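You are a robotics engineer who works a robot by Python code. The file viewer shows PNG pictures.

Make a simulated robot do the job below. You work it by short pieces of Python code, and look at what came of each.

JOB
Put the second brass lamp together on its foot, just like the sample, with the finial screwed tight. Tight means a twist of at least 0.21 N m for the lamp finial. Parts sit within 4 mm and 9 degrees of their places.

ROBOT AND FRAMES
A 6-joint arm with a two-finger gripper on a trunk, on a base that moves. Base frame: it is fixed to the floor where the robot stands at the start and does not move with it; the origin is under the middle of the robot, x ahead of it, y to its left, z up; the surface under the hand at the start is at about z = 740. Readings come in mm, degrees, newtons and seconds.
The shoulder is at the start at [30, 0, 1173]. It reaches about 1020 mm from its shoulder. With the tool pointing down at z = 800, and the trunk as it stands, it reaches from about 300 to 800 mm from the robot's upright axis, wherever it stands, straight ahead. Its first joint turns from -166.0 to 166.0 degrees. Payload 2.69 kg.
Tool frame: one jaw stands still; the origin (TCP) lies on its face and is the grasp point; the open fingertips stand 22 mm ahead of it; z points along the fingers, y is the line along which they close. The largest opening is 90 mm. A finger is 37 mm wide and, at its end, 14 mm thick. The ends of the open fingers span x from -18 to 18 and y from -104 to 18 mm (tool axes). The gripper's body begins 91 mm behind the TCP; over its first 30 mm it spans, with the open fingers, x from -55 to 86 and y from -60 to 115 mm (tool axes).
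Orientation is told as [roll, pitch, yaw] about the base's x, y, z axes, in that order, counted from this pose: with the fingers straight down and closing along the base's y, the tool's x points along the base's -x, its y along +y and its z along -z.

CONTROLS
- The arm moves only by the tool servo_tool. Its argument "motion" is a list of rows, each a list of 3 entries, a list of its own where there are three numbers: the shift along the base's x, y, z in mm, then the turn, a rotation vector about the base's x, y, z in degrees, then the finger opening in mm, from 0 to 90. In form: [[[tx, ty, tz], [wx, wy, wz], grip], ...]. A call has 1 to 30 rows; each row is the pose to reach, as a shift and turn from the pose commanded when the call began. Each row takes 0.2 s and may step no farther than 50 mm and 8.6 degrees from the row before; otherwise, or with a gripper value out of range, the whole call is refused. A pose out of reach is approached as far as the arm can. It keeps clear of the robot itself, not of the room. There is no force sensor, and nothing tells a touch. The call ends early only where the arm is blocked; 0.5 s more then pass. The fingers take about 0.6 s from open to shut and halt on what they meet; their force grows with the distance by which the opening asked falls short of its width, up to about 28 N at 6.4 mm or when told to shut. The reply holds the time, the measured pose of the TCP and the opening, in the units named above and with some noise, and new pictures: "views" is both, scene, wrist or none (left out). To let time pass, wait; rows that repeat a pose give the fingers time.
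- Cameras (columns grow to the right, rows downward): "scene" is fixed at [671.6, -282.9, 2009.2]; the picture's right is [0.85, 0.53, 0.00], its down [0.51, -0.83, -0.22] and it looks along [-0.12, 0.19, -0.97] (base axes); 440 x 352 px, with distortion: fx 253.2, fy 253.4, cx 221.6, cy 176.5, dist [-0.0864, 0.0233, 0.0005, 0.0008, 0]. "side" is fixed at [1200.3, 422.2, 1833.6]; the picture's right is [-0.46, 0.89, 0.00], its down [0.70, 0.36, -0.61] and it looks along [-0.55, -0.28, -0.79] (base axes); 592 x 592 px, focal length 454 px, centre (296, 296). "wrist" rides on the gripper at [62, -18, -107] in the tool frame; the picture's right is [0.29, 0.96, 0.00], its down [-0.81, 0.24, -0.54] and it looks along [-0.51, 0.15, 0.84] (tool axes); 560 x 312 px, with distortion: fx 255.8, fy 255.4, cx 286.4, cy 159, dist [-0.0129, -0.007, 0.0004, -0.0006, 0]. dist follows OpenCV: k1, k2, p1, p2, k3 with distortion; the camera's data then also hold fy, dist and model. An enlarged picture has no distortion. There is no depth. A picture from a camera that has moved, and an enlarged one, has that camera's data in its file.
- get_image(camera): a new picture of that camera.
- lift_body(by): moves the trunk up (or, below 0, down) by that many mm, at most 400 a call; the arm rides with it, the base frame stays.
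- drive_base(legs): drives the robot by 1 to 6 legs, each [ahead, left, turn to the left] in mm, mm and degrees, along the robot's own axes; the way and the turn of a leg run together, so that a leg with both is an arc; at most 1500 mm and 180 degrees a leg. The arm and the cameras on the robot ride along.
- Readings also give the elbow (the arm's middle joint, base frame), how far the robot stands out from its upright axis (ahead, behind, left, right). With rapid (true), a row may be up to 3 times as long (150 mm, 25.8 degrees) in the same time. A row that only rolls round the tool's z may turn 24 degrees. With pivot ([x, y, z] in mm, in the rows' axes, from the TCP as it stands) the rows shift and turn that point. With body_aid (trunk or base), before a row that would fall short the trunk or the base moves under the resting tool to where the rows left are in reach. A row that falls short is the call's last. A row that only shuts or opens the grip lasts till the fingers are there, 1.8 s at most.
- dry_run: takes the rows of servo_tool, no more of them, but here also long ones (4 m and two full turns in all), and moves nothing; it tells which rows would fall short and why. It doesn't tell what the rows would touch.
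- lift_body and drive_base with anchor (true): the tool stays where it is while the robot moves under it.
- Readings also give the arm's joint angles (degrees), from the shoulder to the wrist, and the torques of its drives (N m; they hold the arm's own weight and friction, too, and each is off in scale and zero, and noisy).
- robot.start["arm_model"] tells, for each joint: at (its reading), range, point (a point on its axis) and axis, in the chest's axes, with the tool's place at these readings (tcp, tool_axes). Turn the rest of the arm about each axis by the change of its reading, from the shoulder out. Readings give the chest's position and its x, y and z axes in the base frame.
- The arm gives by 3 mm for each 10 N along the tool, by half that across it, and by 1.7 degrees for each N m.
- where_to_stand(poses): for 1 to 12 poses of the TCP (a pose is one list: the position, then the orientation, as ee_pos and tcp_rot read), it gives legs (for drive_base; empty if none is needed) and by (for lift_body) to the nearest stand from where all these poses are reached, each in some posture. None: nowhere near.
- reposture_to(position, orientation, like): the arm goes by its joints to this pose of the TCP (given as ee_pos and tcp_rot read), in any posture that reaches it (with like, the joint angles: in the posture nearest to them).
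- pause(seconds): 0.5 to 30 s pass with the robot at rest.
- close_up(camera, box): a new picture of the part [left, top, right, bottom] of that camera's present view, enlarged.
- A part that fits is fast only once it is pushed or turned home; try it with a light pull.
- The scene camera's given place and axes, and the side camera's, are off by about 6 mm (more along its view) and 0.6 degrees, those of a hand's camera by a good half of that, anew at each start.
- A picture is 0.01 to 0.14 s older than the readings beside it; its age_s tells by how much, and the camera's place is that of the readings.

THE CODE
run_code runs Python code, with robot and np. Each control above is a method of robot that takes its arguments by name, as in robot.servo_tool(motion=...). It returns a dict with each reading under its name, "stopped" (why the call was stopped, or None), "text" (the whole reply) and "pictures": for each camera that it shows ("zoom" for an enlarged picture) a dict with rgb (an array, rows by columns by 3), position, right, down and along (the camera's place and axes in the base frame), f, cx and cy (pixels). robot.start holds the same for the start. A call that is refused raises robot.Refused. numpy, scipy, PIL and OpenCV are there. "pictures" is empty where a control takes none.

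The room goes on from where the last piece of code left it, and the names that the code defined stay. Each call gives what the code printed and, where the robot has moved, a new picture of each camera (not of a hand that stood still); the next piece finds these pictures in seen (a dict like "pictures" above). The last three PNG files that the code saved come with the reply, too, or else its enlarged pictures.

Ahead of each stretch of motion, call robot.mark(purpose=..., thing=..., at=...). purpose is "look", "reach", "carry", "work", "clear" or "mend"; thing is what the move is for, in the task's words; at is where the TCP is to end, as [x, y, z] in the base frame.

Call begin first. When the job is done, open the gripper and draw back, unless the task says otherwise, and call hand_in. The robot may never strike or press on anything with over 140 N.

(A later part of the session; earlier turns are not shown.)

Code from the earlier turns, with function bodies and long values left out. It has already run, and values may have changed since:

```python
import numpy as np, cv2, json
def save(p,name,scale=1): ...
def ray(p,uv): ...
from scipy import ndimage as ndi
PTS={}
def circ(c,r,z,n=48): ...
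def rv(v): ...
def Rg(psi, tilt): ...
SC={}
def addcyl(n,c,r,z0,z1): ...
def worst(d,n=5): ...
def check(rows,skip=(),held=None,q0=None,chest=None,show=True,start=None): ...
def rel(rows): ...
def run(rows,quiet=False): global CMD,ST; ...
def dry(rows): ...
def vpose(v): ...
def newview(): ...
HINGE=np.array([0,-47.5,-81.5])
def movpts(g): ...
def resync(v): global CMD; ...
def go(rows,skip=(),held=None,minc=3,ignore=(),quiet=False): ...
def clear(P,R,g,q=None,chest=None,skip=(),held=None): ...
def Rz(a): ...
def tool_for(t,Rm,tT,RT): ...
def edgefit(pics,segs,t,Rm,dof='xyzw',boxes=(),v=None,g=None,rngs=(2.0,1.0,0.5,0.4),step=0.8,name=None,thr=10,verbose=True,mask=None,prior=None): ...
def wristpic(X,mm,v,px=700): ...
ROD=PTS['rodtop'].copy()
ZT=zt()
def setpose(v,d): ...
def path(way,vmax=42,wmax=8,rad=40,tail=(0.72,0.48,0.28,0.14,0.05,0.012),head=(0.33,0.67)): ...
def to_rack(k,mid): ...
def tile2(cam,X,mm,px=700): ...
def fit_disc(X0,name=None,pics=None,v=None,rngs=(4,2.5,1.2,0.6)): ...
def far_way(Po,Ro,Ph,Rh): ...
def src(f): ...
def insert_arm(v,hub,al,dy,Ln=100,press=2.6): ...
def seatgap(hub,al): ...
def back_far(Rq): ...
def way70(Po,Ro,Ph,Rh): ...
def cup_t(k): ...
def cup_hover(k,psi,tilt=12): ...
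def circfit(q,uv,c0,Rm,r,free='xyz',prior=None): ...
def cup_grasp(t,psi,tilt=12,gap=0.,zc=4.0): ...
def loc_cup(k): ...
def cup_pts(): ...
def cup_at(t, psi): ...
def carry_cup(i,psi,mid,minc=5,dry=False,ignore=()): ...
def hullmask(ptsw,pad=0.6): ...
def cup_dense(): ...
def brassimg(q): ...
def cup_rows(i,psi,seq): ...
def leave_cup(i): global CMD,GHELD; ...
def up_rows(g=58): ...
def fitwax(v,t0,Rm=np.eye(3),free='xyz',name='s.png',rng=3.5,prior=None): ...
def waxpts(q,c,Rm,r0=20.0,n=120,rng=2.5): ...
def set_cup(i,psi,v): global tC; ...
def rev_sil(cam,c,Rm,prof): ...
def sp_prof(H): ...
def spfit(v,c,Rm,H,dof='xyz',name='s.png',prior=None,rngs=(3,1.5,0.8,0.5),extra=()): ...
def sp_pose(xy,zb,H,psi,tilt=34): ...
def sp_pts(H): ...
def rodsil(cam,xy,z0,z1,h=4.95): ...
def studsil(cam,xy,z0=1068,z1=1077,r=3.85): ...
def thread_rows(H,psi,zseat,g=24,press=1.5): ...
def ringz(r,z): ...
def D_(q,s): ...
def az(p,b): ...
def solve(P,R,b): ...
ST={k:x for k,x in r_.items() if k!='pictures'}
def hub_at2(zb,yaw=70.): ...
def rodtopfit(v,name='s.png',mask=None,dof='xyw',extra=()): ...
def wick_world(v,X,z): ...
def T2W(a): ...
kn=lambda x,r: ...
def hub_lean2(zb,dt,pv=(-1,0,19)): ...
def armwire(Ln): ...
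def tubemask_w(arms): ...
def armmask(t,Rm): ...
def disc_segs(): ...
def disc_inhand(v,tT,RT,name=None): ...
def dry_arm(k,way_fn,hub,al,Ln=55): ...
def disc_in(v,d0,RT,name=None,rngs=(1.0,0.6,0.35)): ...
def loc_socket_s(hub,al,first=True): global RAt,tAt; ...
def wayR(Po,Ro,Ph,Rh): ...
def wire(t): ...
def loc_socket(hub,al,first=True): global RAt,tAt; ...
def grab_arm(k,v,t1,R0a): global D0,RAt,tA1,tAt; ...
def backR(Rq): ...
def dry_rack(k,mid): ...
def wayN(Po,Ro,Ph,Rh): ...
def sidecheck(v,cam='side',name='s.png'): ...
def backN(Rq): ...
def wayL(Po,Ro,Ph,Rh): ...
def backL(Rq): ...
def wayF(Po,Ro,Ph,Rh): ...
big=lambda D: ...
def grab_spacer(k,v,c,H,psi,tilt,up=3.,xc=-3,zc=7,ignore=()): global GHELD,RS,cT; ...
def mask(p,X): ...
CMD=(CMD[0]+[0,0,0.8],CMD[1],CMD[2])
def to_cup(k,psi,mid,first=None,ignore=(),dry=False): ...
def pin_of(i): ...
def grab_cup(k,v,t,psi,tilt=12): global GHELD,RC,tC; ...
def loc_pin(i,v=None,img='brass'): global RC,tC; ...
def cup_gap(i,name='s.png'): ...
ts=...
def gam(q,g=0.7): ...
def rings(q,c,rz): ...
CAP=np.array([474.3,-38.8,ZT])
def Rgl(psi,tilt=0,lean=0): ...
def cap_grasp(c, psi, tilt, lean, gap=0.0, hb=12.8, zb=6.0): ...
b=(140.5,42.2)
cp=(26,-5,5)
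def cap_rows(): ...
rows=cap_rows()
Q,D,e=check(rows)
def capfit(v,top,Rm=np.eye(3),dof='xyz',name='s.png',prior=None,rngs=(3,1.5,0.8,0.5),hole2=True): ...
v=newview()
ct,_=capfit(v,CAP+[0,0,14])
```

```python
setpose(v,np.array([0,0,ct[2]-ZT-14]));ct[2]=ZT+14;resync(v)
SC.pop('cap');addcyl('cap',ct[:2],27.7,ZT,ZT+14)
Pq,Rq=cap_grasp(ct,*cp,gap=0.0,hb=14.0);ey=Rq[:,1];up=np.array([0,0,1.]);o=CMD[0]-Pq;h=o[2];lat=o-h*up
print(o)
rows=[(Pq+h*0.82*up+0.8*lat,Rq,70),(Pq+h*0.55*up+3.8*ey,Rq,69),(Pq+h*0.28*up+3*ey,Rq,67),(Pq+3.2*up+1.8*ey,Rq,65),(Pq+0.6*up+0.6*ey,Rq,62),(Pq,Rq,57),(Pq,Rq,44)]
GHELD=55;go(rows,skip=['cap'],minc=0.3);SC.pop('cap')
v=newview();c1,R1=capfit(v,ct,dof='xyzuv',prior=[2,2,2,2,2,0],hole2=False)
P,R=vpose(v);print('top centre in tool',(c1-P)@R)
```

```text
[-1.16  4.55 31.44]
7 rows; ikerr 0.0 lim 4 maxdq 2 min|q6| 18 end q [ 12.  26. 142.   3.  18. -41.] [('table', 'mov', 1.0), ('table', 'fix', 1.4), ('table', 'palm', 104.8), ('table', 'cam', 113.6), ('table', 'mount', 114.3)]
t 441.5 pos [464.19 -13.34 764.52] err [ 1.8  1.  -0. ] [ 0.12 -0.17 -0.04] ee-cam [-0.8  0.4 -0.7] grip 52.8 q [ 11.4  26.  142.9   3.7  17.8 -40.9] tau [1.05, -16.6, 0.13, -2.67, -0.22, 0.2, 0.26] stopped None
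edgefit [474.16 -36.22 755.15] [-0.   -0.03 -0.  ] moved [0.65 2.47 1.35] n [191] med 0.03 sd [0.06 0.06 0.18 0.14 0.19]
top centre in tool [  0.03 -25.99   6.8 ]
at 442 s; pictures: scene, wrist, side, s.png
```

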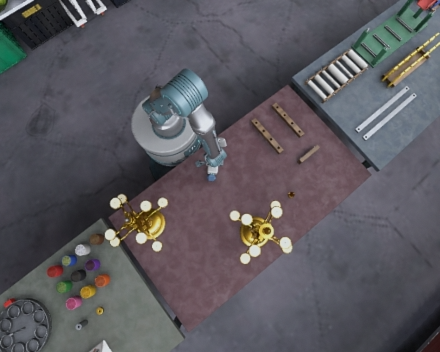

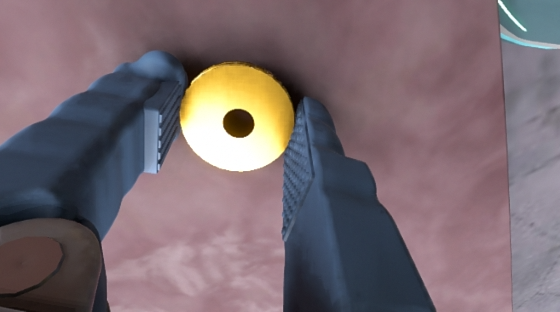

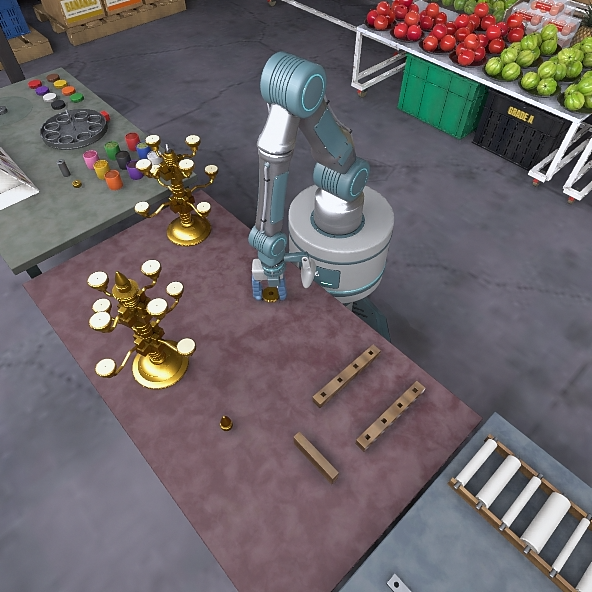

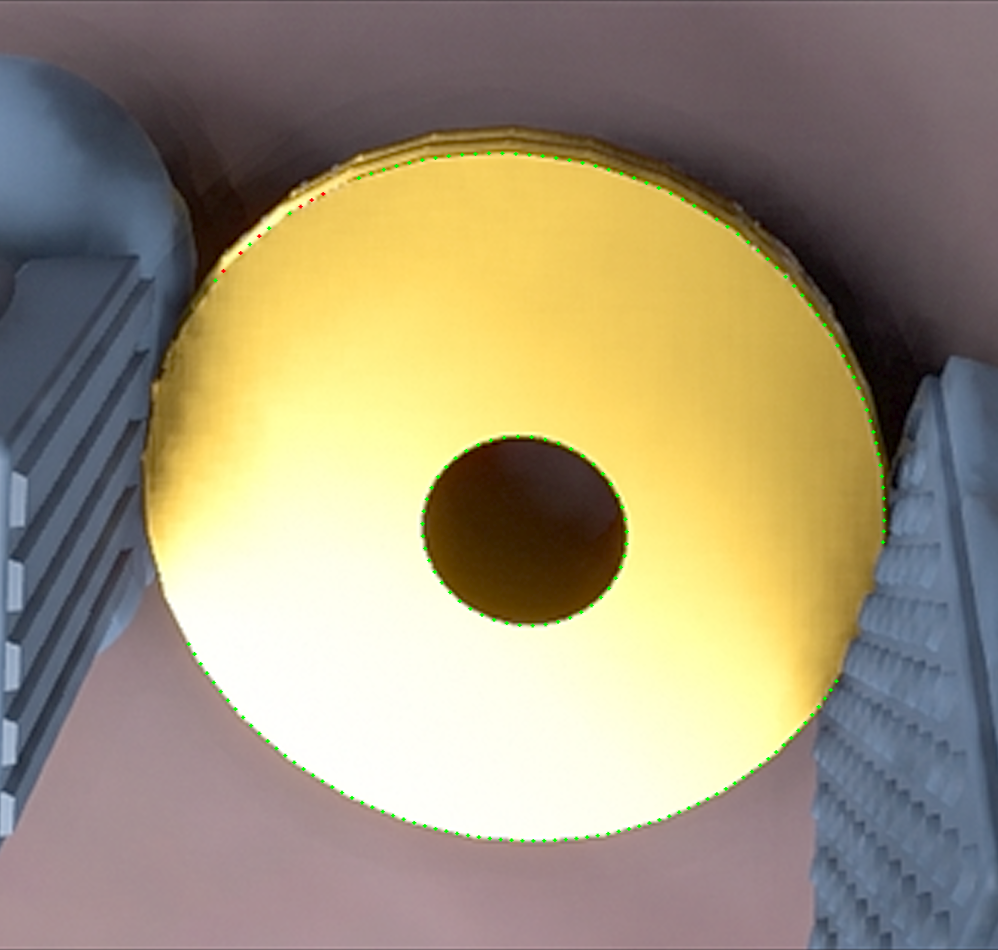

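```python
setpose(v,np.array([0,0,c1[2]-ZT-14]));c1[2]=ZT+14;P,R=vpose(v);kT,RK=(c1-P)@R,R.T@R1;resync(v)
def cap_pose(xy,zb,psi=26):
    Rm=Rgl(psi,cp[1],cp[2])@RK;Rm=rv(np.cross(Rm[:,2],[0,0,1]))@Rm
    return tool_for(np.r_[xy[:2],zb+14],Rm,kT,RK)
cappts=np.vstack([circ([0,0],r,z,32) for r,z in((27.7,0),(27.7,-8),(20,-14),(13,-14),(8,-14))])
held=cappts@RK.T+kT
Ph,Rh=cap_pose(ROD,ROD[2]+12);Pc,Rc=CMD[:2]
rows=path([(Pc,Rc,44),(Pc+[2,0,55],Rc,44),(np.array([462,-95,985.]),Rh,44),(np.array([400,-285,1140.]),Rh,44),(Ph+[0,0,22],Rh,44),(Ph,Rh,44)],vmax=38,rad=60,head=(0.15,0.4,0.7))
Q,D,e=check(rows,held=held);print(Q[::2].round(),worst(D,8))
robot.mark(purpose='carry',thing='cap disc',at=[float(x) for x in cap_pose(ROD,1052.7)[0]])
go(rows,held=held,ignore=[('table','held'),('table','fix'),('table','mov')],minc=6)
v=newview();P,R=vpose(v);c2,R2=capfit(v,P+R@kT,R@RK,dof='xyzuv',prior=[2,2,2,3,3,0],hole2=True);print((c2-P)@R,kT)
```

```text
24 rows; ikerr 0.1 lim 4 maxdq 6 min|q6| 18 end q [ 67.  12.  91.  -5.  81. -91.] [('table', 'mov', 4.7), ('table', 'fix', 5.2), ('table', 'held', 5.5), ('rod', 'held', 11.9), ('rod', 'fix', 24.0)]
[[ 11.  26. 143.   4.  18. -41.]
 [ 12.  23. 142.   3.  22. -41.]
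 [ 14.  14. 141.   2.  32. -41.]
 [ 19.   5. 137.   0.  45. -45.]
 [ 24.  -0. 131.  -0.  56. -50.]
 [ 32.  -3. 124.  -1.  65. -57.]
 [ 41.  -3. 117.  -2.  72. -66.]
 [ 48.  -1. 108.  -3.  79. -73.]
 [ 56.   3. 100.  -4.  83. -81.]
 [ 63.   9.  93.  -5.  84. -88.]
 [ 66.  12.  89.  -5.  83. -92.]
 [ 67.  12.  91.  -5.  81. -92.]
 [ 67.  12.  91.  -5.  81. -91.]] [('table', 'mov', 4.7), ('table', 'fix', 5.2), ('table', 'held', 5.5), ('rod', 'held', 11.9), ('rod', 'fix', 24.0), ('rod', 'mov', 27.9), ('spAon', 'held', 38.0), ('cup7', 'mov', 38.9)]
24 rows; ikerr 0.1 lim 4 maxdq 6 min|q6| 18 end q [ 67.  12.  91.  -5.  81. -91.] [('table', 'mov', 4.7), ('table', 'fix', 5.2), ('table', 'held', 5.5), ('rod', 'held', 11.9), ('rod', 'fix', 24.0)]
t 447.1 pos [ 341.07 -407.04 1115.13] err [ 0.1 -3.   1.3] [-0.08  0.07 -0.15] ee-cam [-2.9  0.5  0.3] grip 52.8 q [ 66.6  11.7  91.9  -5.1  81.  -91.4] tau [0.69, -18.45, 0.46, -11.26, -0.34, 0.08, 0.13] stopped None
edgefit [ 349.98 -429.86 1106.29] [ 0.    0.07 -0.14] moved [0.01 0.03 0.  ] n [208] med 0.04 sd [0.05 0.05 0.12 0.1  0.22]
[  0.02 -25.97   6.8 ] [  0.03 -25.99   6.8 ]
at 447 s; pictures: scene, wrist, side, s.png
```

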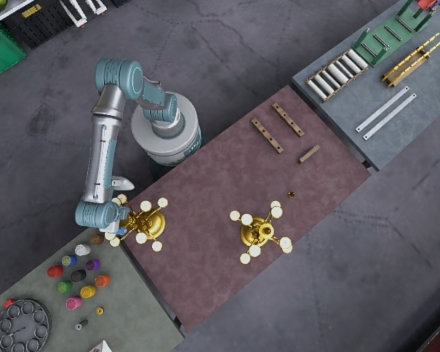

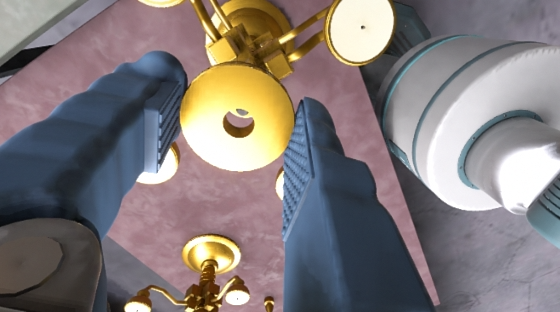

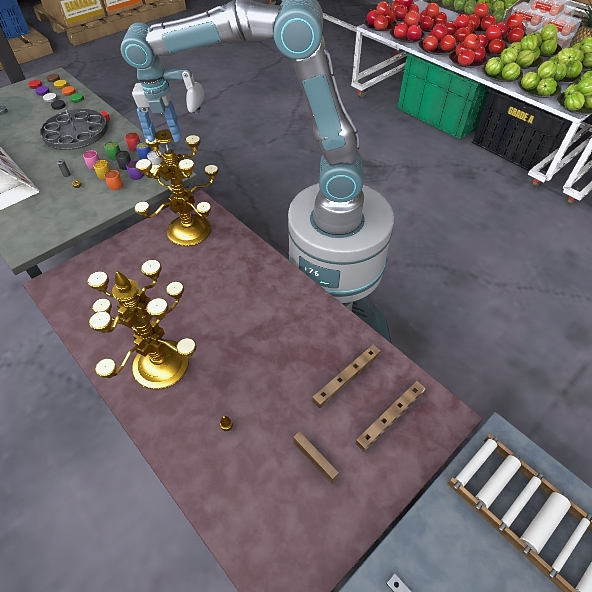

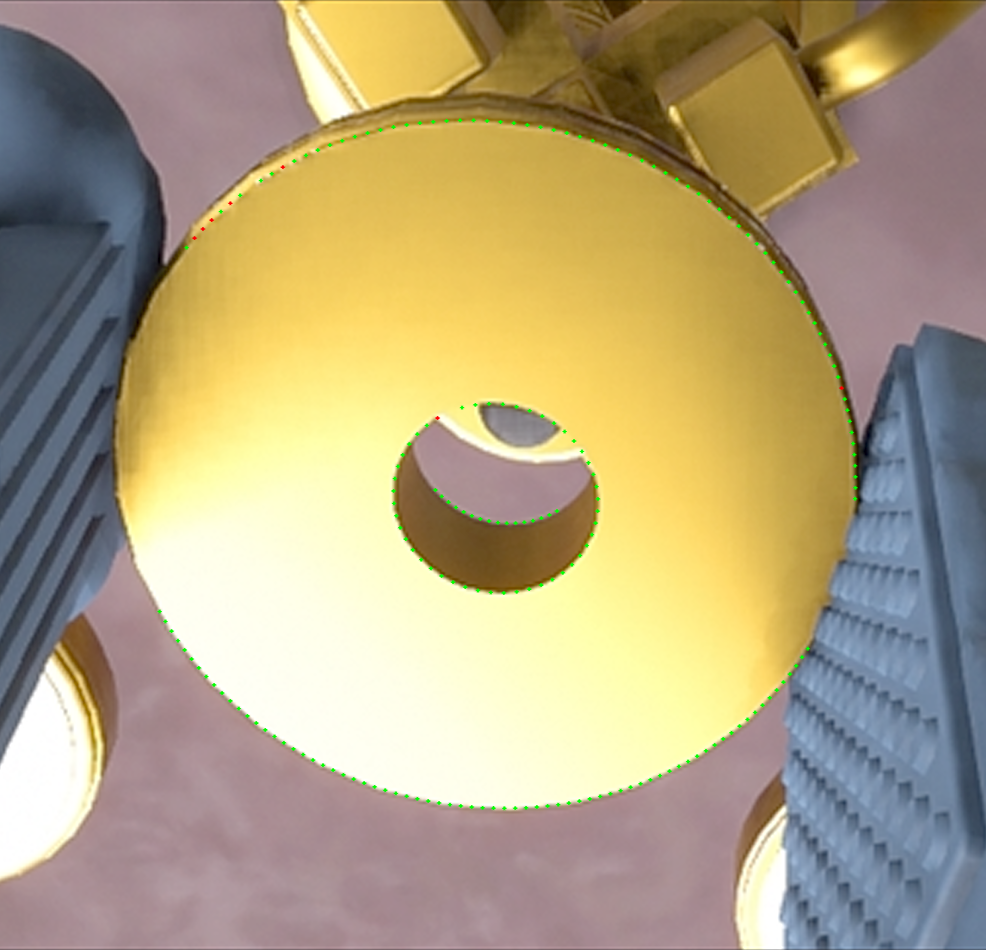

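```python
t5,R5=fitwax(v,pin_of(5),free='xyz',name='t.png');fitwax(v,t5,free='xyzuv',name=None);print('cup5 - seat',t5-pin_of(5))
q=wristpic(ROD,14,v,800)
d=np.array(q['position'])-ROD;a=np.arctan2(d[1],d[0])+np.pi+np.radians(np.linspace(-70,70,25))
seg=[np.c_[3.1*np.cos(a),3.1*np.sin(a),np.zeros(25)]]
r1,_=edgefit([q],seg,ROD+(t5-pin_of(5)),np.eye(3),'xy',(),v,rngs=(2.5,1.2,0.5),step=0.3,thr=8,name='s.png');print('rod-ROD',r1-ROD)
```

```text
wax n 89 med 0.05 moved [-1.57 -0.49 -0.76] axis [0. 0.]
wax n 88 med 0.03 moved [ 1.22 -0.75  1.48] axis [-1.9   0.41]
cup5 - seat [-1.57 -0.49 -0.76]
edgefit [ 348.12 -428.4  1078.07] [0. 0. 0.] moved [-1.62 -0.83  0.  ] n [22] med 0.13 sd [0.17 0.19]
rod-ROD [-3.19 -1.31 -0.76]
at 447 s; pictures: t.png, s.png
```

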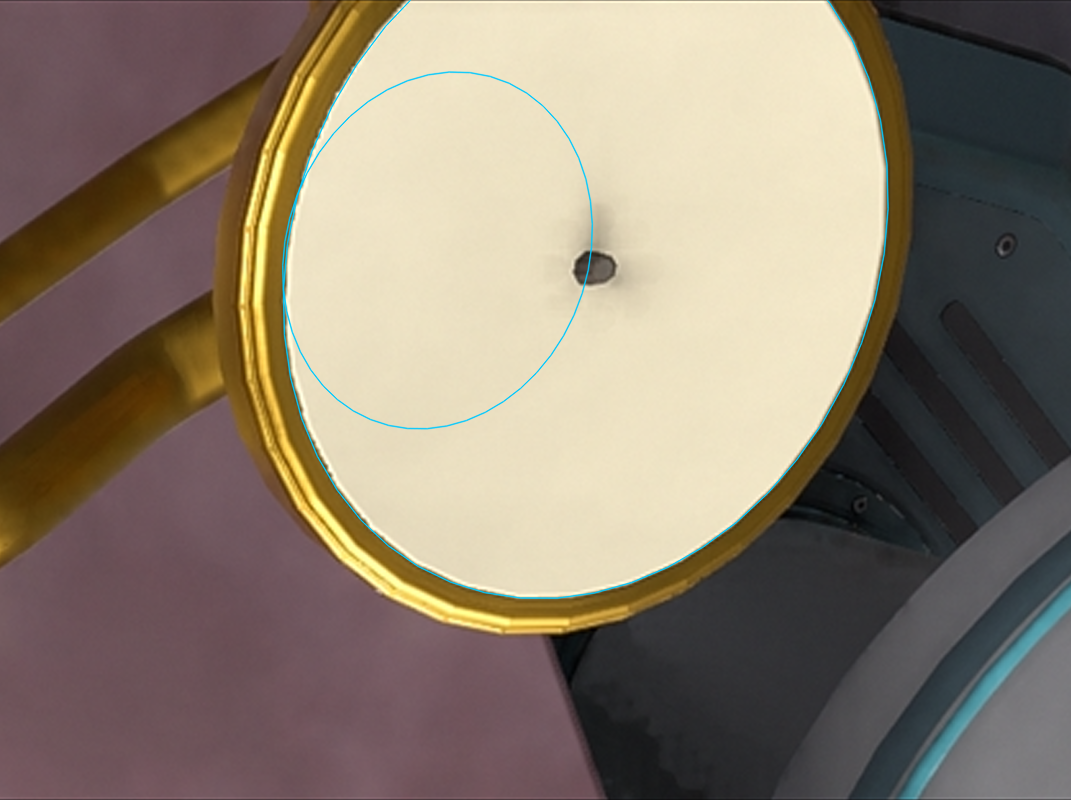

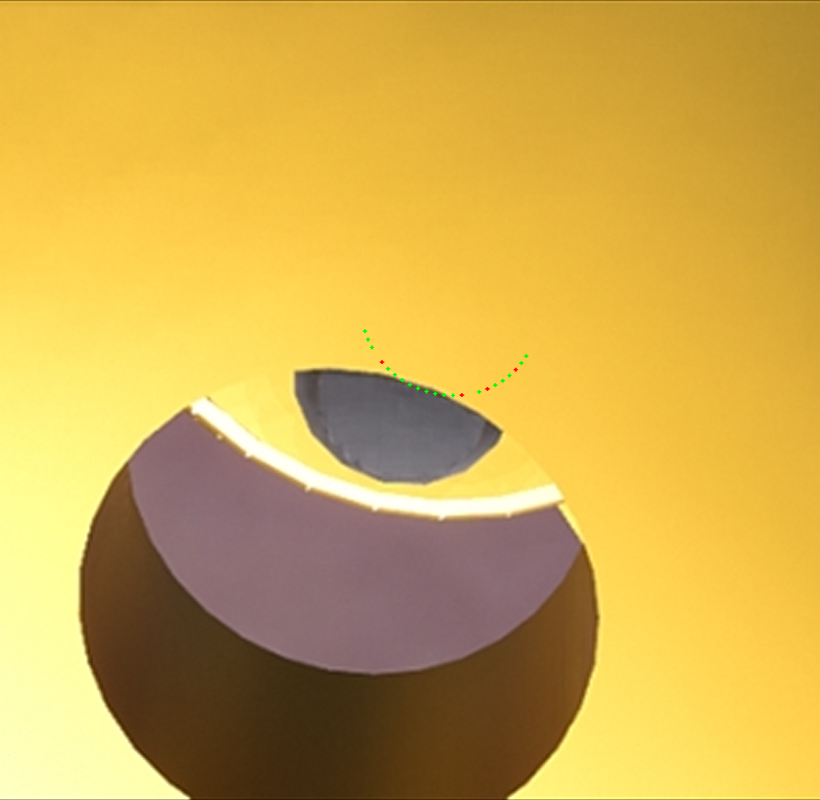

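```python
uv=np.array([[326,440],[345,462],[380,480],[405,483],[438,476],[462,463]],float)
c,rr,_,e=circfit(q,uv,ROD.copy(),np.eye(3),3.15,free='xy');print(c-ROD,e)
a=np.arctan2(d[1],d[0])+np.pi+np.radians(np.linspace(-45,45,15))
seg=[np.c_[3.15*np.cos(a),3.15*np.sin(a),np.zeros(15)]]
r1,_=edgefit([q],seg,c,np.eye(3),'xy',(),v,rngs=(0.4,0.3),step=0.3,thr=8);print('rod-ROD',r1-ROD)
save(D_(q,[circ(r1[:2],3.15,r1[2],32),circ(r1[:2],4,r1[2]-2,32),circ(r1[:2],13,1052.7,64)]),'s.png')
P,R=vpose(v);print('cap top - rod',P+R@kT-r1)
```

```text
[ 0.23 -0.77  0.  ] 0.01460752885377592
edgefit [ 351.59 -427.79 1078.83] [0. 0. 0.] moved [0.04 0.07 0.  ] n [14] med 0.04 sd [0.18 0.25]
rod-ROD [ 0.27 -0.71  0.  ]
cap top - rod [-1.61 -2.1  27.45]
at 447 s; pictures: s.png
```

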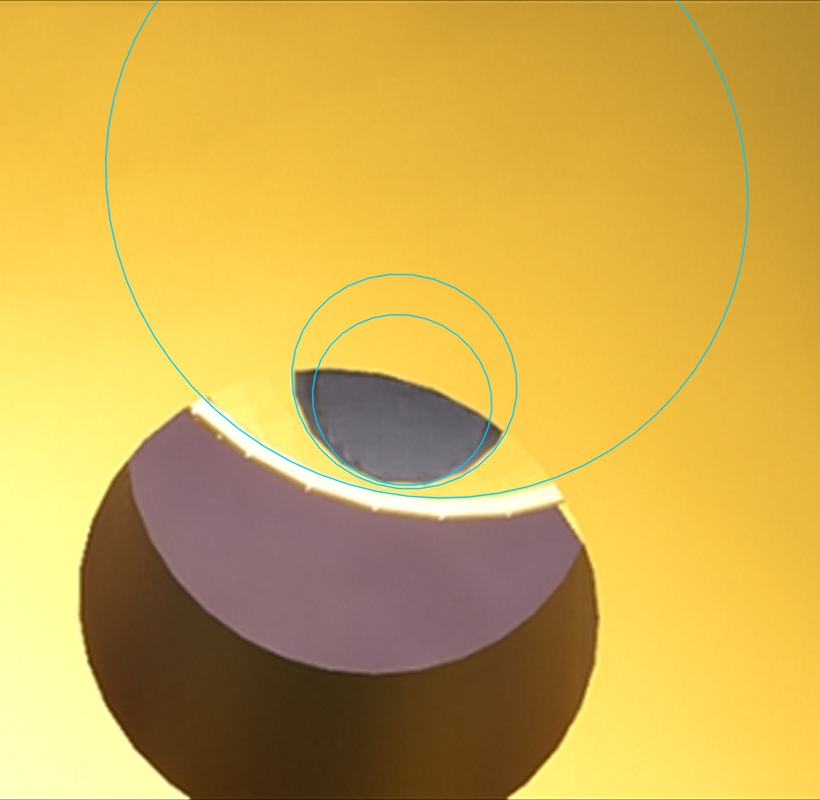

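```python
setpose(v,r1-ROD);resync(v);P,R=vpose(v);o=(P+R@kT-ROD);h0=o[2]-14;o[2]=0;print(o,h0)
seq=[(h0-1.5,0.55),(h0-4.5,0.1),(4,-0.1),(-1,-0.1),(-6.5,-0.1),(-11.5,-0.05),(-15.5,0),(-19,0),(-22,0),(-24.7,0),(-26.4,0),(-27.1,0)]
rows=[(*cap_pose(ROD+f*o,ROD[2]+h),44) for h,f in seq]
Q,D,e=check(rows,held=held);print(worst(D,8))
robot.mark(purpose='work',thing='cap disc',at=[float(x) for x in cap_pose(ROD,1052.7)[0]])
run(rows)
v=newview();P,R=vpose(v);c2,R2=capfit(v,P+R@kT,R@RK,dof='xyzuv',prior=[2,2,2,3,3,0],hole2=False);print((c2-P)@R,kT,c2-ROD)
```

```text
[-1.61 -2.1   0.  ] 13.45260978765964
12 rows; ikerr 0.0 lim 34 maxdq 1 min|q6| 75 end q [ 66.  13.  97.  -5.  75. -91.] [('spAon', 'held', -1.1), ('rod', 'held', 0.8), ('spAon', 'fix', 8.8), ('spAon', 'mov', 12.9), ('rod', 'fix', 17.8)]
[('spAon', 'held', -1.1), ('rod', 'held', 0.8), ('spAon', 'fix', 8.8), ('spAon', 'mov', 12.9), ('rod', 'fix', 17.8), ('cup4', 'mov', 19.4), ('cup7', 'mov', 19.9), ('cup5', 'fix', 20.1)]
t 449.7 pos [ 342.42 -403.95 1076.71] err [1.5 0.  2. ] [-0.43 -0.21 -0.02] ee-cam [-0.9  1.4 -0.2] grip 51.9 q [ 66.3  12.2  97.2  -5.1  74.7 -90.6] tau [1.45, -15.65, 0.4, -7.11, -0.44, 0.93, 0.14] stopped None
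edgefit [ 351.96 -426.3  1067.77] [ 0.09  1.29 -0.01] moved [-0.42  0.13 -0.03] n [189] med 0.03 sd [0.06 0.06 0.19 0.34 0.31]
[  0.35 -25.7    6.89] [  0.03 -25.99   6.8 ] [  0.64   0.78 -11.06]
at 450 s; pictures: scene, wrist, side, s.png
```

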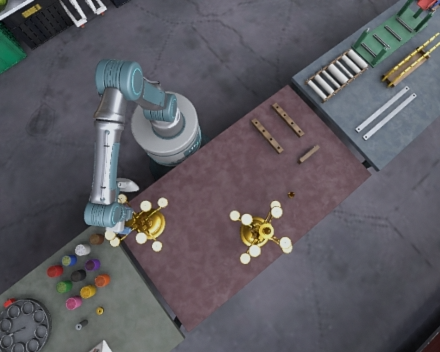

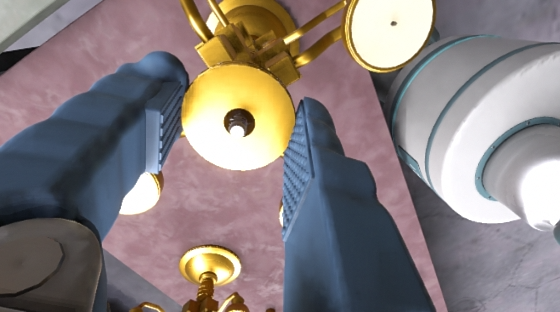

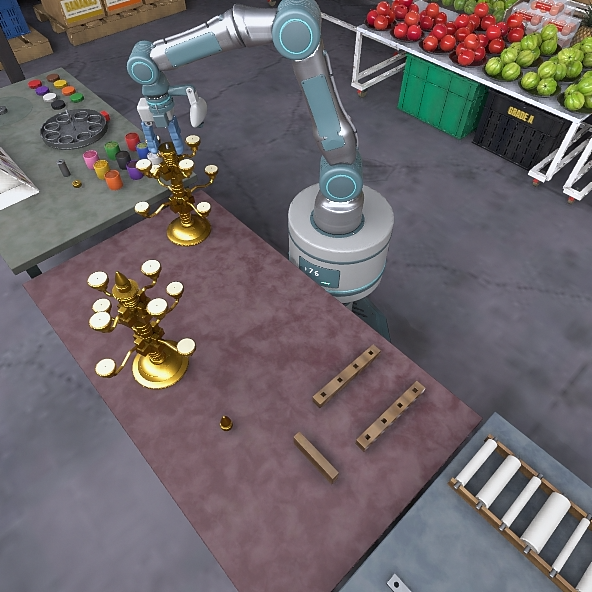

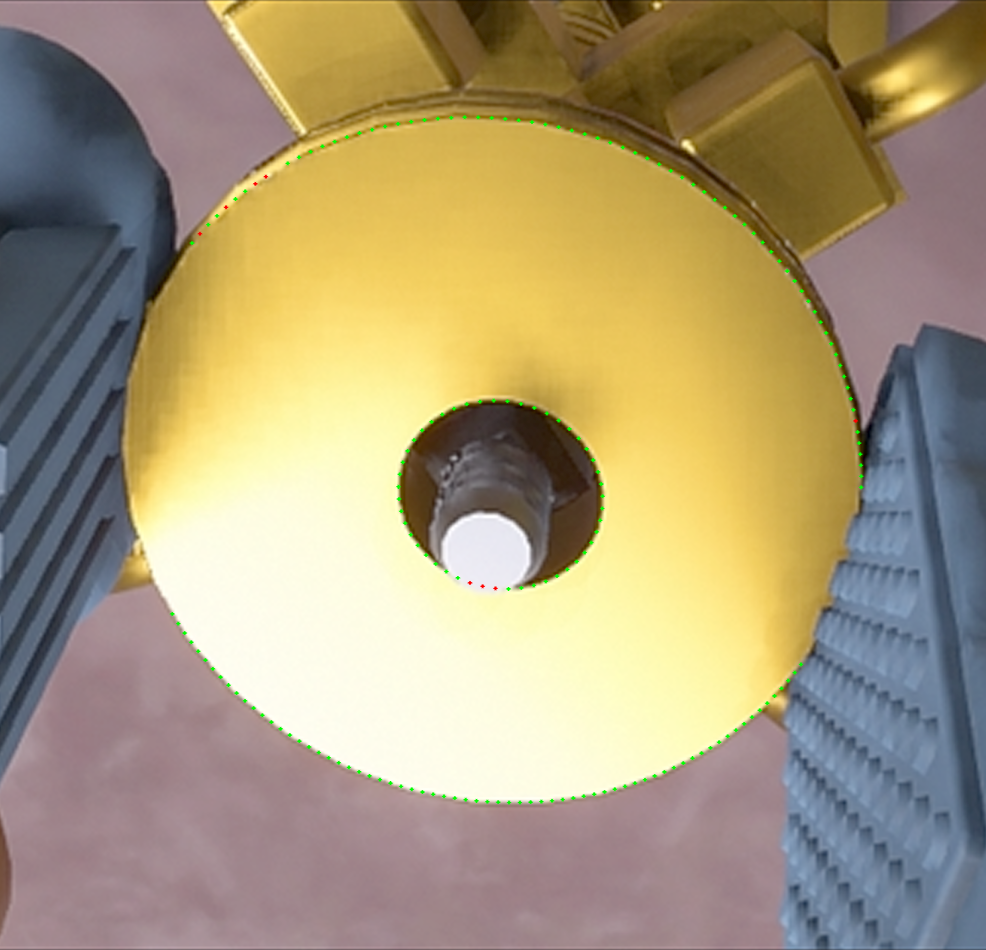

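```python
q=wristpic(ROD-[0,0,5],13,v,800)
r2,_=edgefit([q],[circ([0,0],3.15,0,32)],ROD+[0.5,0.5,0.5],np.eye(3),'xyz',(),v,rngs=(1.5,0.8,0.4,0.3),step=0.3,thr=5,prior=[2,2,1,0,0,0],name='s.png')
los=r2-np.array(q['position']);los/=np.linalg.norm(los)
for dz in (11,11.5,12,12.5,13):
    x=r2+los*((c2[2]+dz-r2[2])/los[2]);print(dz,(x-c2).round(2))
t5,R5=fitwax(v,pin_of(5),Rz(160)@rv([0,np.radians(1.7),0]),free='xyz',name=None);print('cup5 - seat',t5-pin_of(5))
```

```text
edgefit [ 351.81 -426.56 1079.26] [0. 0. 0.] moved [-0.    0.03 -0.07] n [62] med 0.13 sd [0.13 0.09 0.35]
11 [ 0.04 -0.16 11.  ]
11.5 [-0.15 -0.26 11.5 ]
12 [-0.34 -0.36 12.  ]
12.5 [-0.54 -0.47 12.5 ]
13 [-0.73 -0.57 13.  ]
wax n 78 med 0.03 moved [-0.07 -0.24  0.47] axis [-1.6   0.58]
cup5 - seat [-0.07 -0.24  0.47]
at 450 s; pictures: s.png
```

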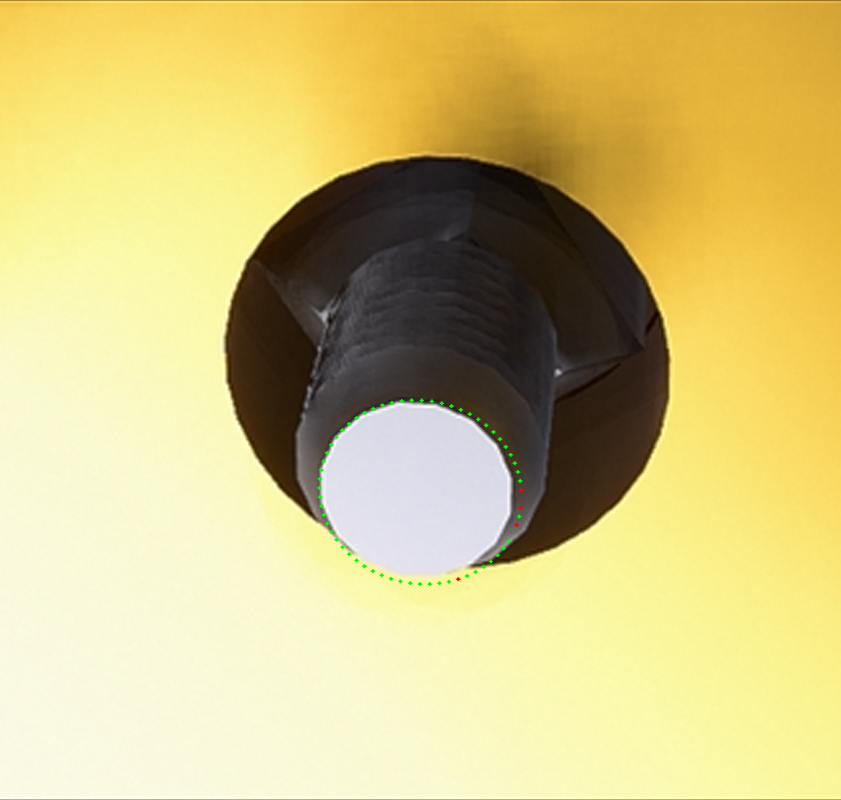

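```python
P,R=vpose(v)
Xb=P+R@np.array([8,-62,0.]);qb_=wristpic(Xb,30,v,900);save(qb_['rgb'],'s.png')
am=robot.start['arm_model'];print(am.keys())
j=am['joints'][-1] if 'joints' in am else None;print(j)
TA=np.array(am['tool_axes']);print(TA,am['tcp'])
print('axis point in tool',TA@(np.array(j['point'])-np.array(am['tcp'])),TA@np.array(j['axis']))
print(ST["joints allow a turn about the tool's z of"])
```

```text
dict_keys(['at', 'range', 'point', 'axis', 'slides', 'tcp', 'tool_axes'])
None
[[-1. -0. -0.]
 [-0.  1. -0.]
 [ 0. -0. -1.]] [256.2, -394.5, -170.0]
Traceback (most recent call last):
  File "code226", line 6, in <module>
    print('axis point in tool',TA@(np.array(j['point'])-np.array(am['tcp'])),TA@np.array(j['axis']))
                                            ~^^^^^^^^^
TypeError: 'NoneType' object is not subscriptable
at 450 s; pictures: s.png
```

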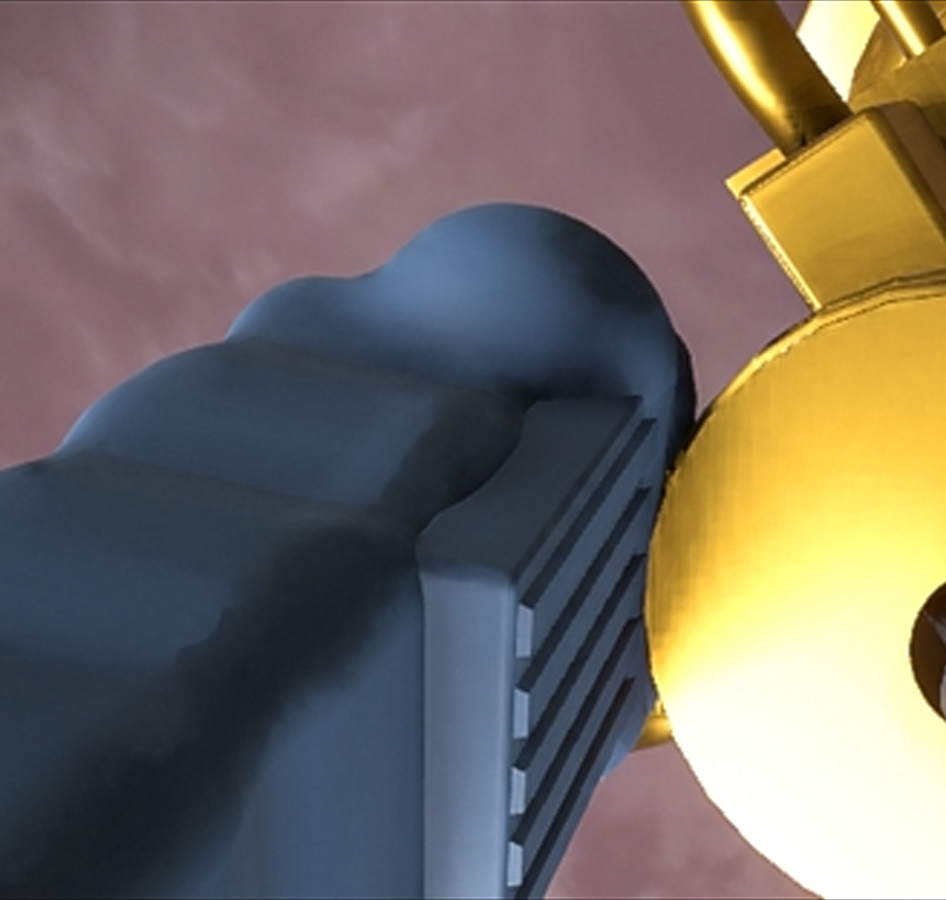

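```python
print('axis point in tool',TA@(np.array(am['point'][-1])-np.array(am['tcp'])),TA@np.array(am['axis'][-1]))
print(ST["joints allow a turn about the tool's z of"])
im=np.asarray(qb_['rgb']).astype(float);f_=cv2.GaussianBlur(im[...,0]-im[...,2],(0,0),1.2)
def edge_pts(c,angs,r0,r1,thr=-3):
    out=[]
    for a in np.radians(angs):
        rr=np.arange(r0,r1,0.25);x=c[0]+rr*np.cos(a);y=c[1]-rr*np.sin(a);s=ndi.map_coordinates(f_,[y,x],order=1);g=np.gradient(s);k=np.argmax(g);out.append((x[k],y[k]))
    return np.array(out)
e1=edge_pts((510,370),np.arange(28,132,4),130,200);e2=edge_pts((560,400),np.arange(-8,36,3),110,160)
cpos=(np.array(qb_['position'])-P)@R;print('cam',cpos)
def cone(e):
    Dd=np.array([ray(qb_,u) for u in e])@R;Dd/=np.linalg.norm(Dd,axis=1)[:,None]
    n=np.linalg.lstsq(Dd,np.ones(len(Dd)),rcond=None)[0];ca=1/np.linalg.norm(n);n*=ca;print('res',np.abs(np.arccos(Dd@n)-np.arccos(ca)).max()*120)
    return n,np.sqrt(1-ca*ca)
for e in (e1,e2):
    n,s=cone(e)
    for dist in range(112,146,4):
        c=cpos+n*dist;print(dist,c.round(1),'r %.1f'%(s*dist),'xmax %.1f ymax %.1f zmax %.1f'%tuple(c+s*dist))
im2=np.ascontiguousarray(qb_['rgb']).copy()
for u in np.vstack([e1,e2]): cv2.circle(im2,(int(u[0]),int(u[1])),2,(0,255,0),-1)
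save(im2,'s.png')
```

```text
axis point in tool [  -0.05   -0.02 -167.9 ] [ 0. -0.  1.]
[260.0, -80.0]
cam [  56.45  -18.78 -105.79]
res 0.07603459058109607
112 [ 19.1 -56.6  -7.2] r 8.2 xmax 27.3 ymax -48.3 zmax 1.0
116 [ 17.8 -57.9  -3.7] r 8.5 xmax 26.3 ymax -49.4 zmax 4.8
120 [ 16.4 -59.2  -0.1] r 8.8 xmax 25.2 ymax -50.4 zmax 8.6
124 [ 15.1 -60.6   3.4] r 9.1 xmax 24.2 ymax -51.5 zmax 12.5
128 [ 13.8 -61.9   6.9] r 9.4 xmax 23.1 ymax -52.6 zmax 16.3
132 [ 12.4 -63.3  10.4] r 9.7 xmax 22.1 ymax -53.6 zmax 20.1
136 [ 11.1 -64.6  13.9] r 10.0 xmax 21.1 ymax -54.7 zmax 23.9
140 [  9.8 -66.   17.5] r 10.3 xmax 20.0 ymax -55.7 zmax 27.7
144 [  8.4 -67.3  21. ] r 10.6 xmax 19.0 ymax -56.8 zmax 31.5
res 1.910411576185618
112 [ 19.4 -47.9  -4.2] r 2.0 xmax 21.3 ymax -46.0 zmax -2.3
116 [ 18.  -49.   -0.6] r 2.0 xmax 20.1 ymax -47.0 zmax 1.4
120 [ 16.7 -50.    3. ] r 2.1 xmax 18.8 ymax -47.9 zmax 5.1
124 [ 15.4 -51.1   6.7] r 2.2 xmax 17.5 ymax -48.9 zmax 8.8
128 [ 14.1 -52.1  10.3] r 2.2 xmax 16.3 ymax -49.9 zmax 12.5
132 [ 12.7 -53.2  13.9] r 2.3 xmax 15.0 ymax -50.9 zmax 16.2
136 [ 11.4 -54.2  17.5] r 2.4 xmax 13.8 ymax -51.8 zmax 19.9
140 [ 10.1 -55.2  21.2] r 2.4 xmax 12.5 ymax -52.8 zmax 23.6
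144 [  8.8 -56.3  24.8] r 2.5 xmax 11.3 ymax -53.8 zmax 27.3
at 450 s; pictures: s.png
```

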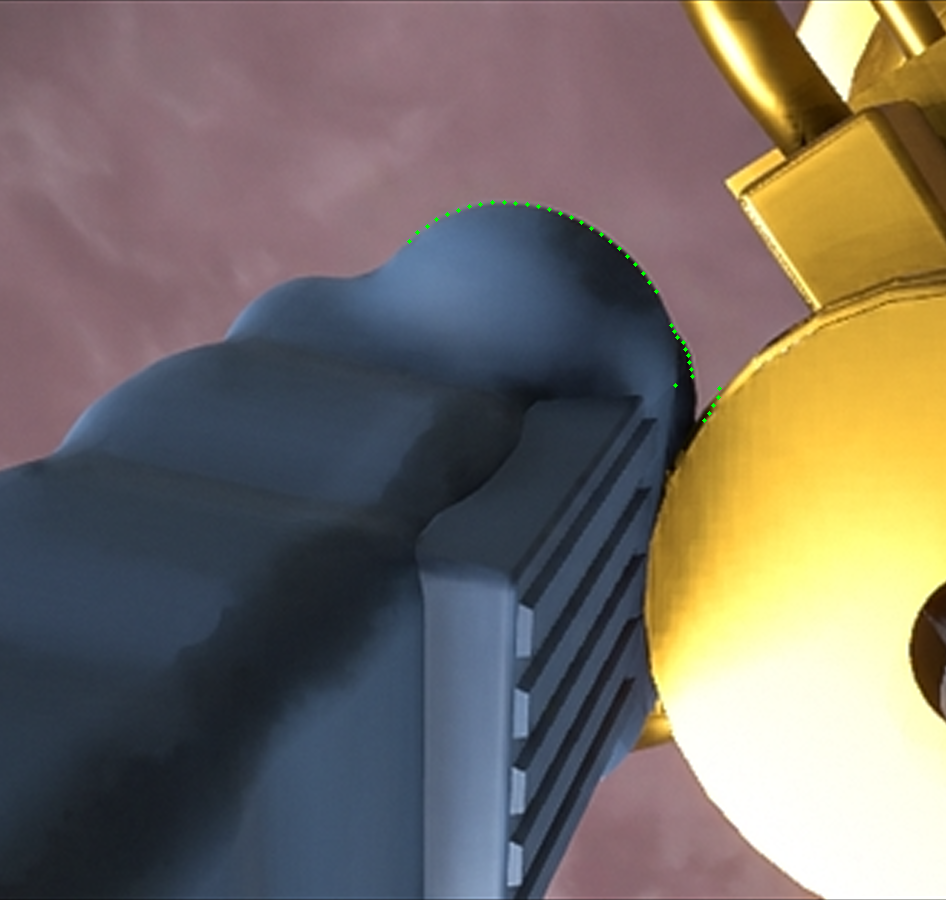

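```python
def onx(u,x):
    d_=np.array(ray(qb_,np.array(u,float)))@R;return cpos+d_*((x-cpos[0])/d_[0])
def hinge_to(p,g0,g1):
    a=np.arcsin((g1+9.5-47.5)/90)-np.arcsin((g0+9.5-47.5)/90);return (p-HINGE)@rv([a,0,0]).T+HINGE
for x in (10,13,16,18):
    pts=[onx(u,x) for u in ((655,420),(532,606))]
    print(x,[p.round(1) for p in pts],'->',[hinge_to(p,52.4,27).round(1) for p in pts])
print(hinge_to(np.array([13.8,-61.9,6.9]),52.4,27))
# finial profile from the side camera
qf=ts[2];FIN=np.array([881,64,ZT]);print(PTS['fin'])
rz=[(15.3,0),(15.3,15),(13,27),(2,56)]
save(rings(qf,FIN,rz),'s.png',1.5)
```

```text
10 [array([ 10. , -54.3,  10.1]), array([ 10. , -50.4, -21.7])] -> [array([ 10. , -28.4,   8.4]), array([ 10. , -33.6, -23.3])]
13 [array([ 13. , -52. ,   2.6]), array([ 13. , -48.3, -27.2])] -> [array([ 13. , -28.3,   0.5]), array([ 13. , -33.1, -29.1])]
16 [array([ 16. , -49.7,  -4.9]), array([ 16. , -46.3, -32.6])] -> [array([ 16. , -28.2,  -7.3]), array([ 16. , -32.7, -34.9])]
18 [array([ 18. , -48.2,  -9.8]), array([ 18. , -44.9, -36.2])] -> [array([ 18. , -28.1, -12.5]), array([ 18. , -32.4, -38.7])]
[ 13.8  -36.62   7.4 ]
[881.99  63.97 795.36]
at 450 s; pictures: s.png
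```

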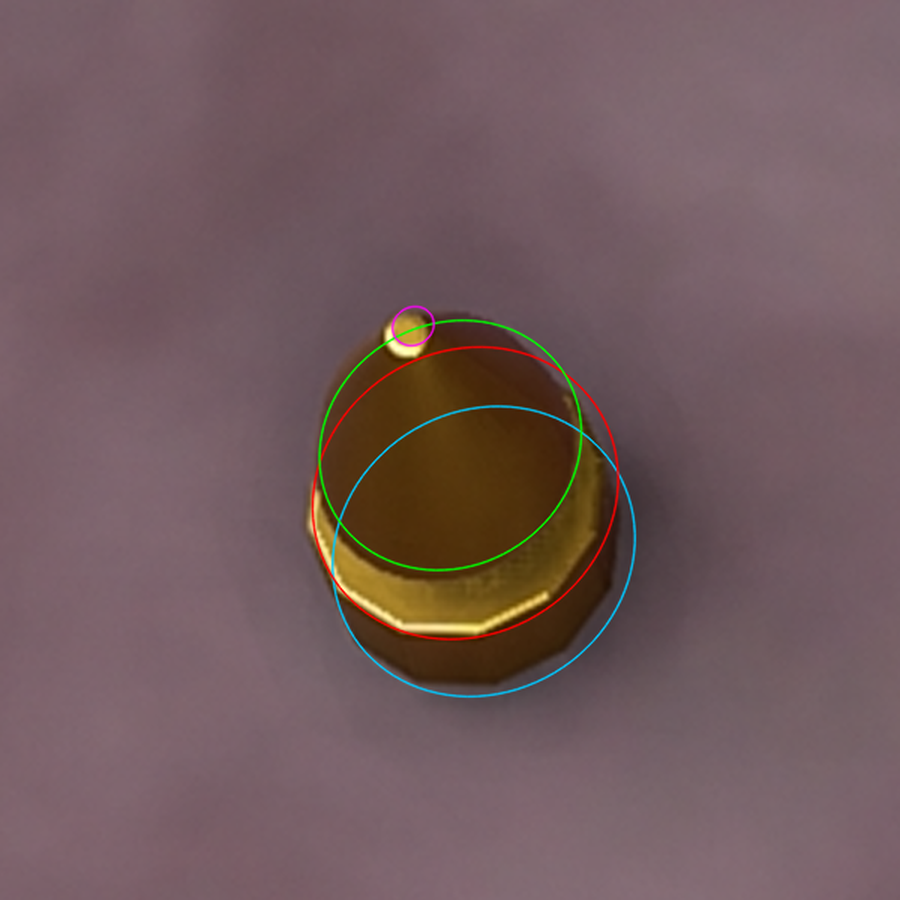

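```python
FIN=np.array([881.3,63.7,ZT])
def fin_grasp(c,psi,gap=0.,tip=0.8,a=14.5):
    R=Rg(psi,0);return np.r_[c[:2],c[2]+22+tip]+R[:,1]*(a+gap),R
def fin_rows(psi=3):
    Pc,Rc=CMD[:2];ey=Rc[:,1];Ph,Rh=fin_grasp(FIN,psi,gap=7);Ph=Ph+[0,0,30]
    return path([CMD,(Pc+3*ey+[0,0,7],Rc,64),(Pc+5*ey+[0,0,62],Rc,64),(np.array([530,-255,1135.]),Rg(18,0),58),(np.array([700,40,1060.]),Rg(8,0),50),(Ph+[-8,0,105],Rh,46),(Ph+[0,0,45],Rh,46),(Ph,Rh,46)],vmax=44,rad=55,head=(0.13,0.4,0.72))
addcyl('capon',ROD[:2],27.7,1052.7,1066.7)
Q,D,e=check(fin_rows());print(Q[::2].round(),worst(D,10),worst(big(D),4))
```

```text
29 rows; ikerr 0.0 lim 32 maxdq 7 min|q6| 60 end q [-4. 59. 61.  0. 60.  1.] [('capon', 'fix', 0.9), ('capon', 'mov', 2.4), ('fin', 'fix', 5.8), ('spAon', 'fix', 12.1), ('spAon', 'mov', 15.9)]
[[ 66.  12.  97.  -5.  75. -91.]
 [ 66.  12.  95.  -5.  78. -91.]
 [ 63.  10.  92.  -4.  83. -87.]
 [ 53.   7.  94.  -2.  81. -75.]
 [ 43.   7.  95.  -0.  79. -62.]
 [ 33.   7.  97.  -0.  76. -49.]
 [ 22.   8.  99.  -0.  74. -36.]
 [ 12.  11.  98.  -0.  72. -23.]
 [  3.  16.  94.   0.  70. -12.]
 [ -1.  25.  87.   0.  68.  -6.]
 [ -2.  37.  77.   0.  66.  -3.]
 [ -4.  49.  63.   0.  68.   0.]
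 [ -4.  56.  60.   0.  63.   1.]
 [ -4.  59.  61.   0.  60.   1.]
 [ -4.  59.  61.   0.  60.   1.]] [('capon', 'fix', 0.9), ('capon', 'mov', 2.4), ('fin', 'fix', 5.8), ('spAon', 'fix', 12.1), ('spAon', 'mov', 15.9), ('fin', 'mov', 19.2), ('cup4', 'mov', 19.4), ('cup5', 'fix', 19.7), ('rod', 'fix', 20.3), ('cup7', 'mov', 20.5)] [('sample.L2', 'palm', 70.1), ('sample.L2', 'cam', 71.4), ('sample.U2', 'palm', 82.3), ('fin', 'palm', 82.7)]
at 450 s; pictures: none, as the robot has not moved
```

```python
Pc,Rc=CMD[:2];robot.mark(purpose='clear',thing='cap disc',at=[float(x) for x in Pc+[0,0,60]])
run([(Pc,Rc,62)]);GHELD=0;CMD=(CMD[0]+[0,0,1.0],CMD[1],CMD[2])
v=newview();c3_,R3_=capfit(v,c2,np.eye(3),dof='xyzuv',prior=[2,2,2,3,3,0],hole2=False,name='t.png')
q=wristpic(ROD-[0,0,5],13,v,800)
r2,_=edgefit([q],[circ([0,0],2.97,0,32)],c3_+[-0.2,-0.3,12],np.eye(3),'xy',(),v,rngs=(1.5,0.8,0.4,0.3),step=0.3,thr=5,name='s.png')
los=r2-np.array(q['position']);los/=np.linalg.norm(los)
for dz in (11,11.5,12,12.5,13):
    x=r2+los*((c3_[2]+dz-r2[2])/los[2]);print(dz,(x-c3_).round(2))
t5,R5=fitwax(v,pin_of(5),Rz(160)@rv([0,np.radians(1.7),0]),free='xyz',name=None);print('cup5 - cap top',t5-c3_,pin_of(5)-np.r_[ROD[:2],1066.7])
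qstud=q;vstud=v
```

```text
t 450.5 pos [ 340.56 -402.6  1074.79] err [-0.4  1.4  0. ] [-0.2   0.13 -0.03] ee-cam [-0.3 -0.2 -1.8] grip 61.7 q [ 66.3  12.4  97.4  -5.2  74.8 -90.6] tau [-0.03, -16.36, 0.57, -10.82, -0.43, 0.1, 0.17] stopped None
edgefit [ 350.71 -427.04 1067.18] [-0.    0.   -0.01] moved [-1.25 -0.74 -0.59] n [236] med 0.03 sd [0.06 0.04 0.13 0.1  0.1 ]
edgefit [ 350.87 -427.48 1079.18] [0. 0. 0.] moved [ 0.35 -0.14  0.  ] n [32] med 0.02 sd [0.08 0.08]
11 [ 0.55 -0.24 11.  ]
11.5 [ 0.35 -0.34 11.5 ]
12 [ 0.15 -0.44 12.  ]
12.5 [-0.05 -0.55 12.5 ]
13 [-0.24 -0.65 13.  ]
wax n 78 med 0.03 moved [-1.06 -0.92  0.6 ] axis [-1.6   0.58]
cup5 - cap top [-80.06  26.02 -42.88] [-79.61  26.99 -43.  ]
at 451 s; pictures: scene, wrist, side, t.png, s.png
```

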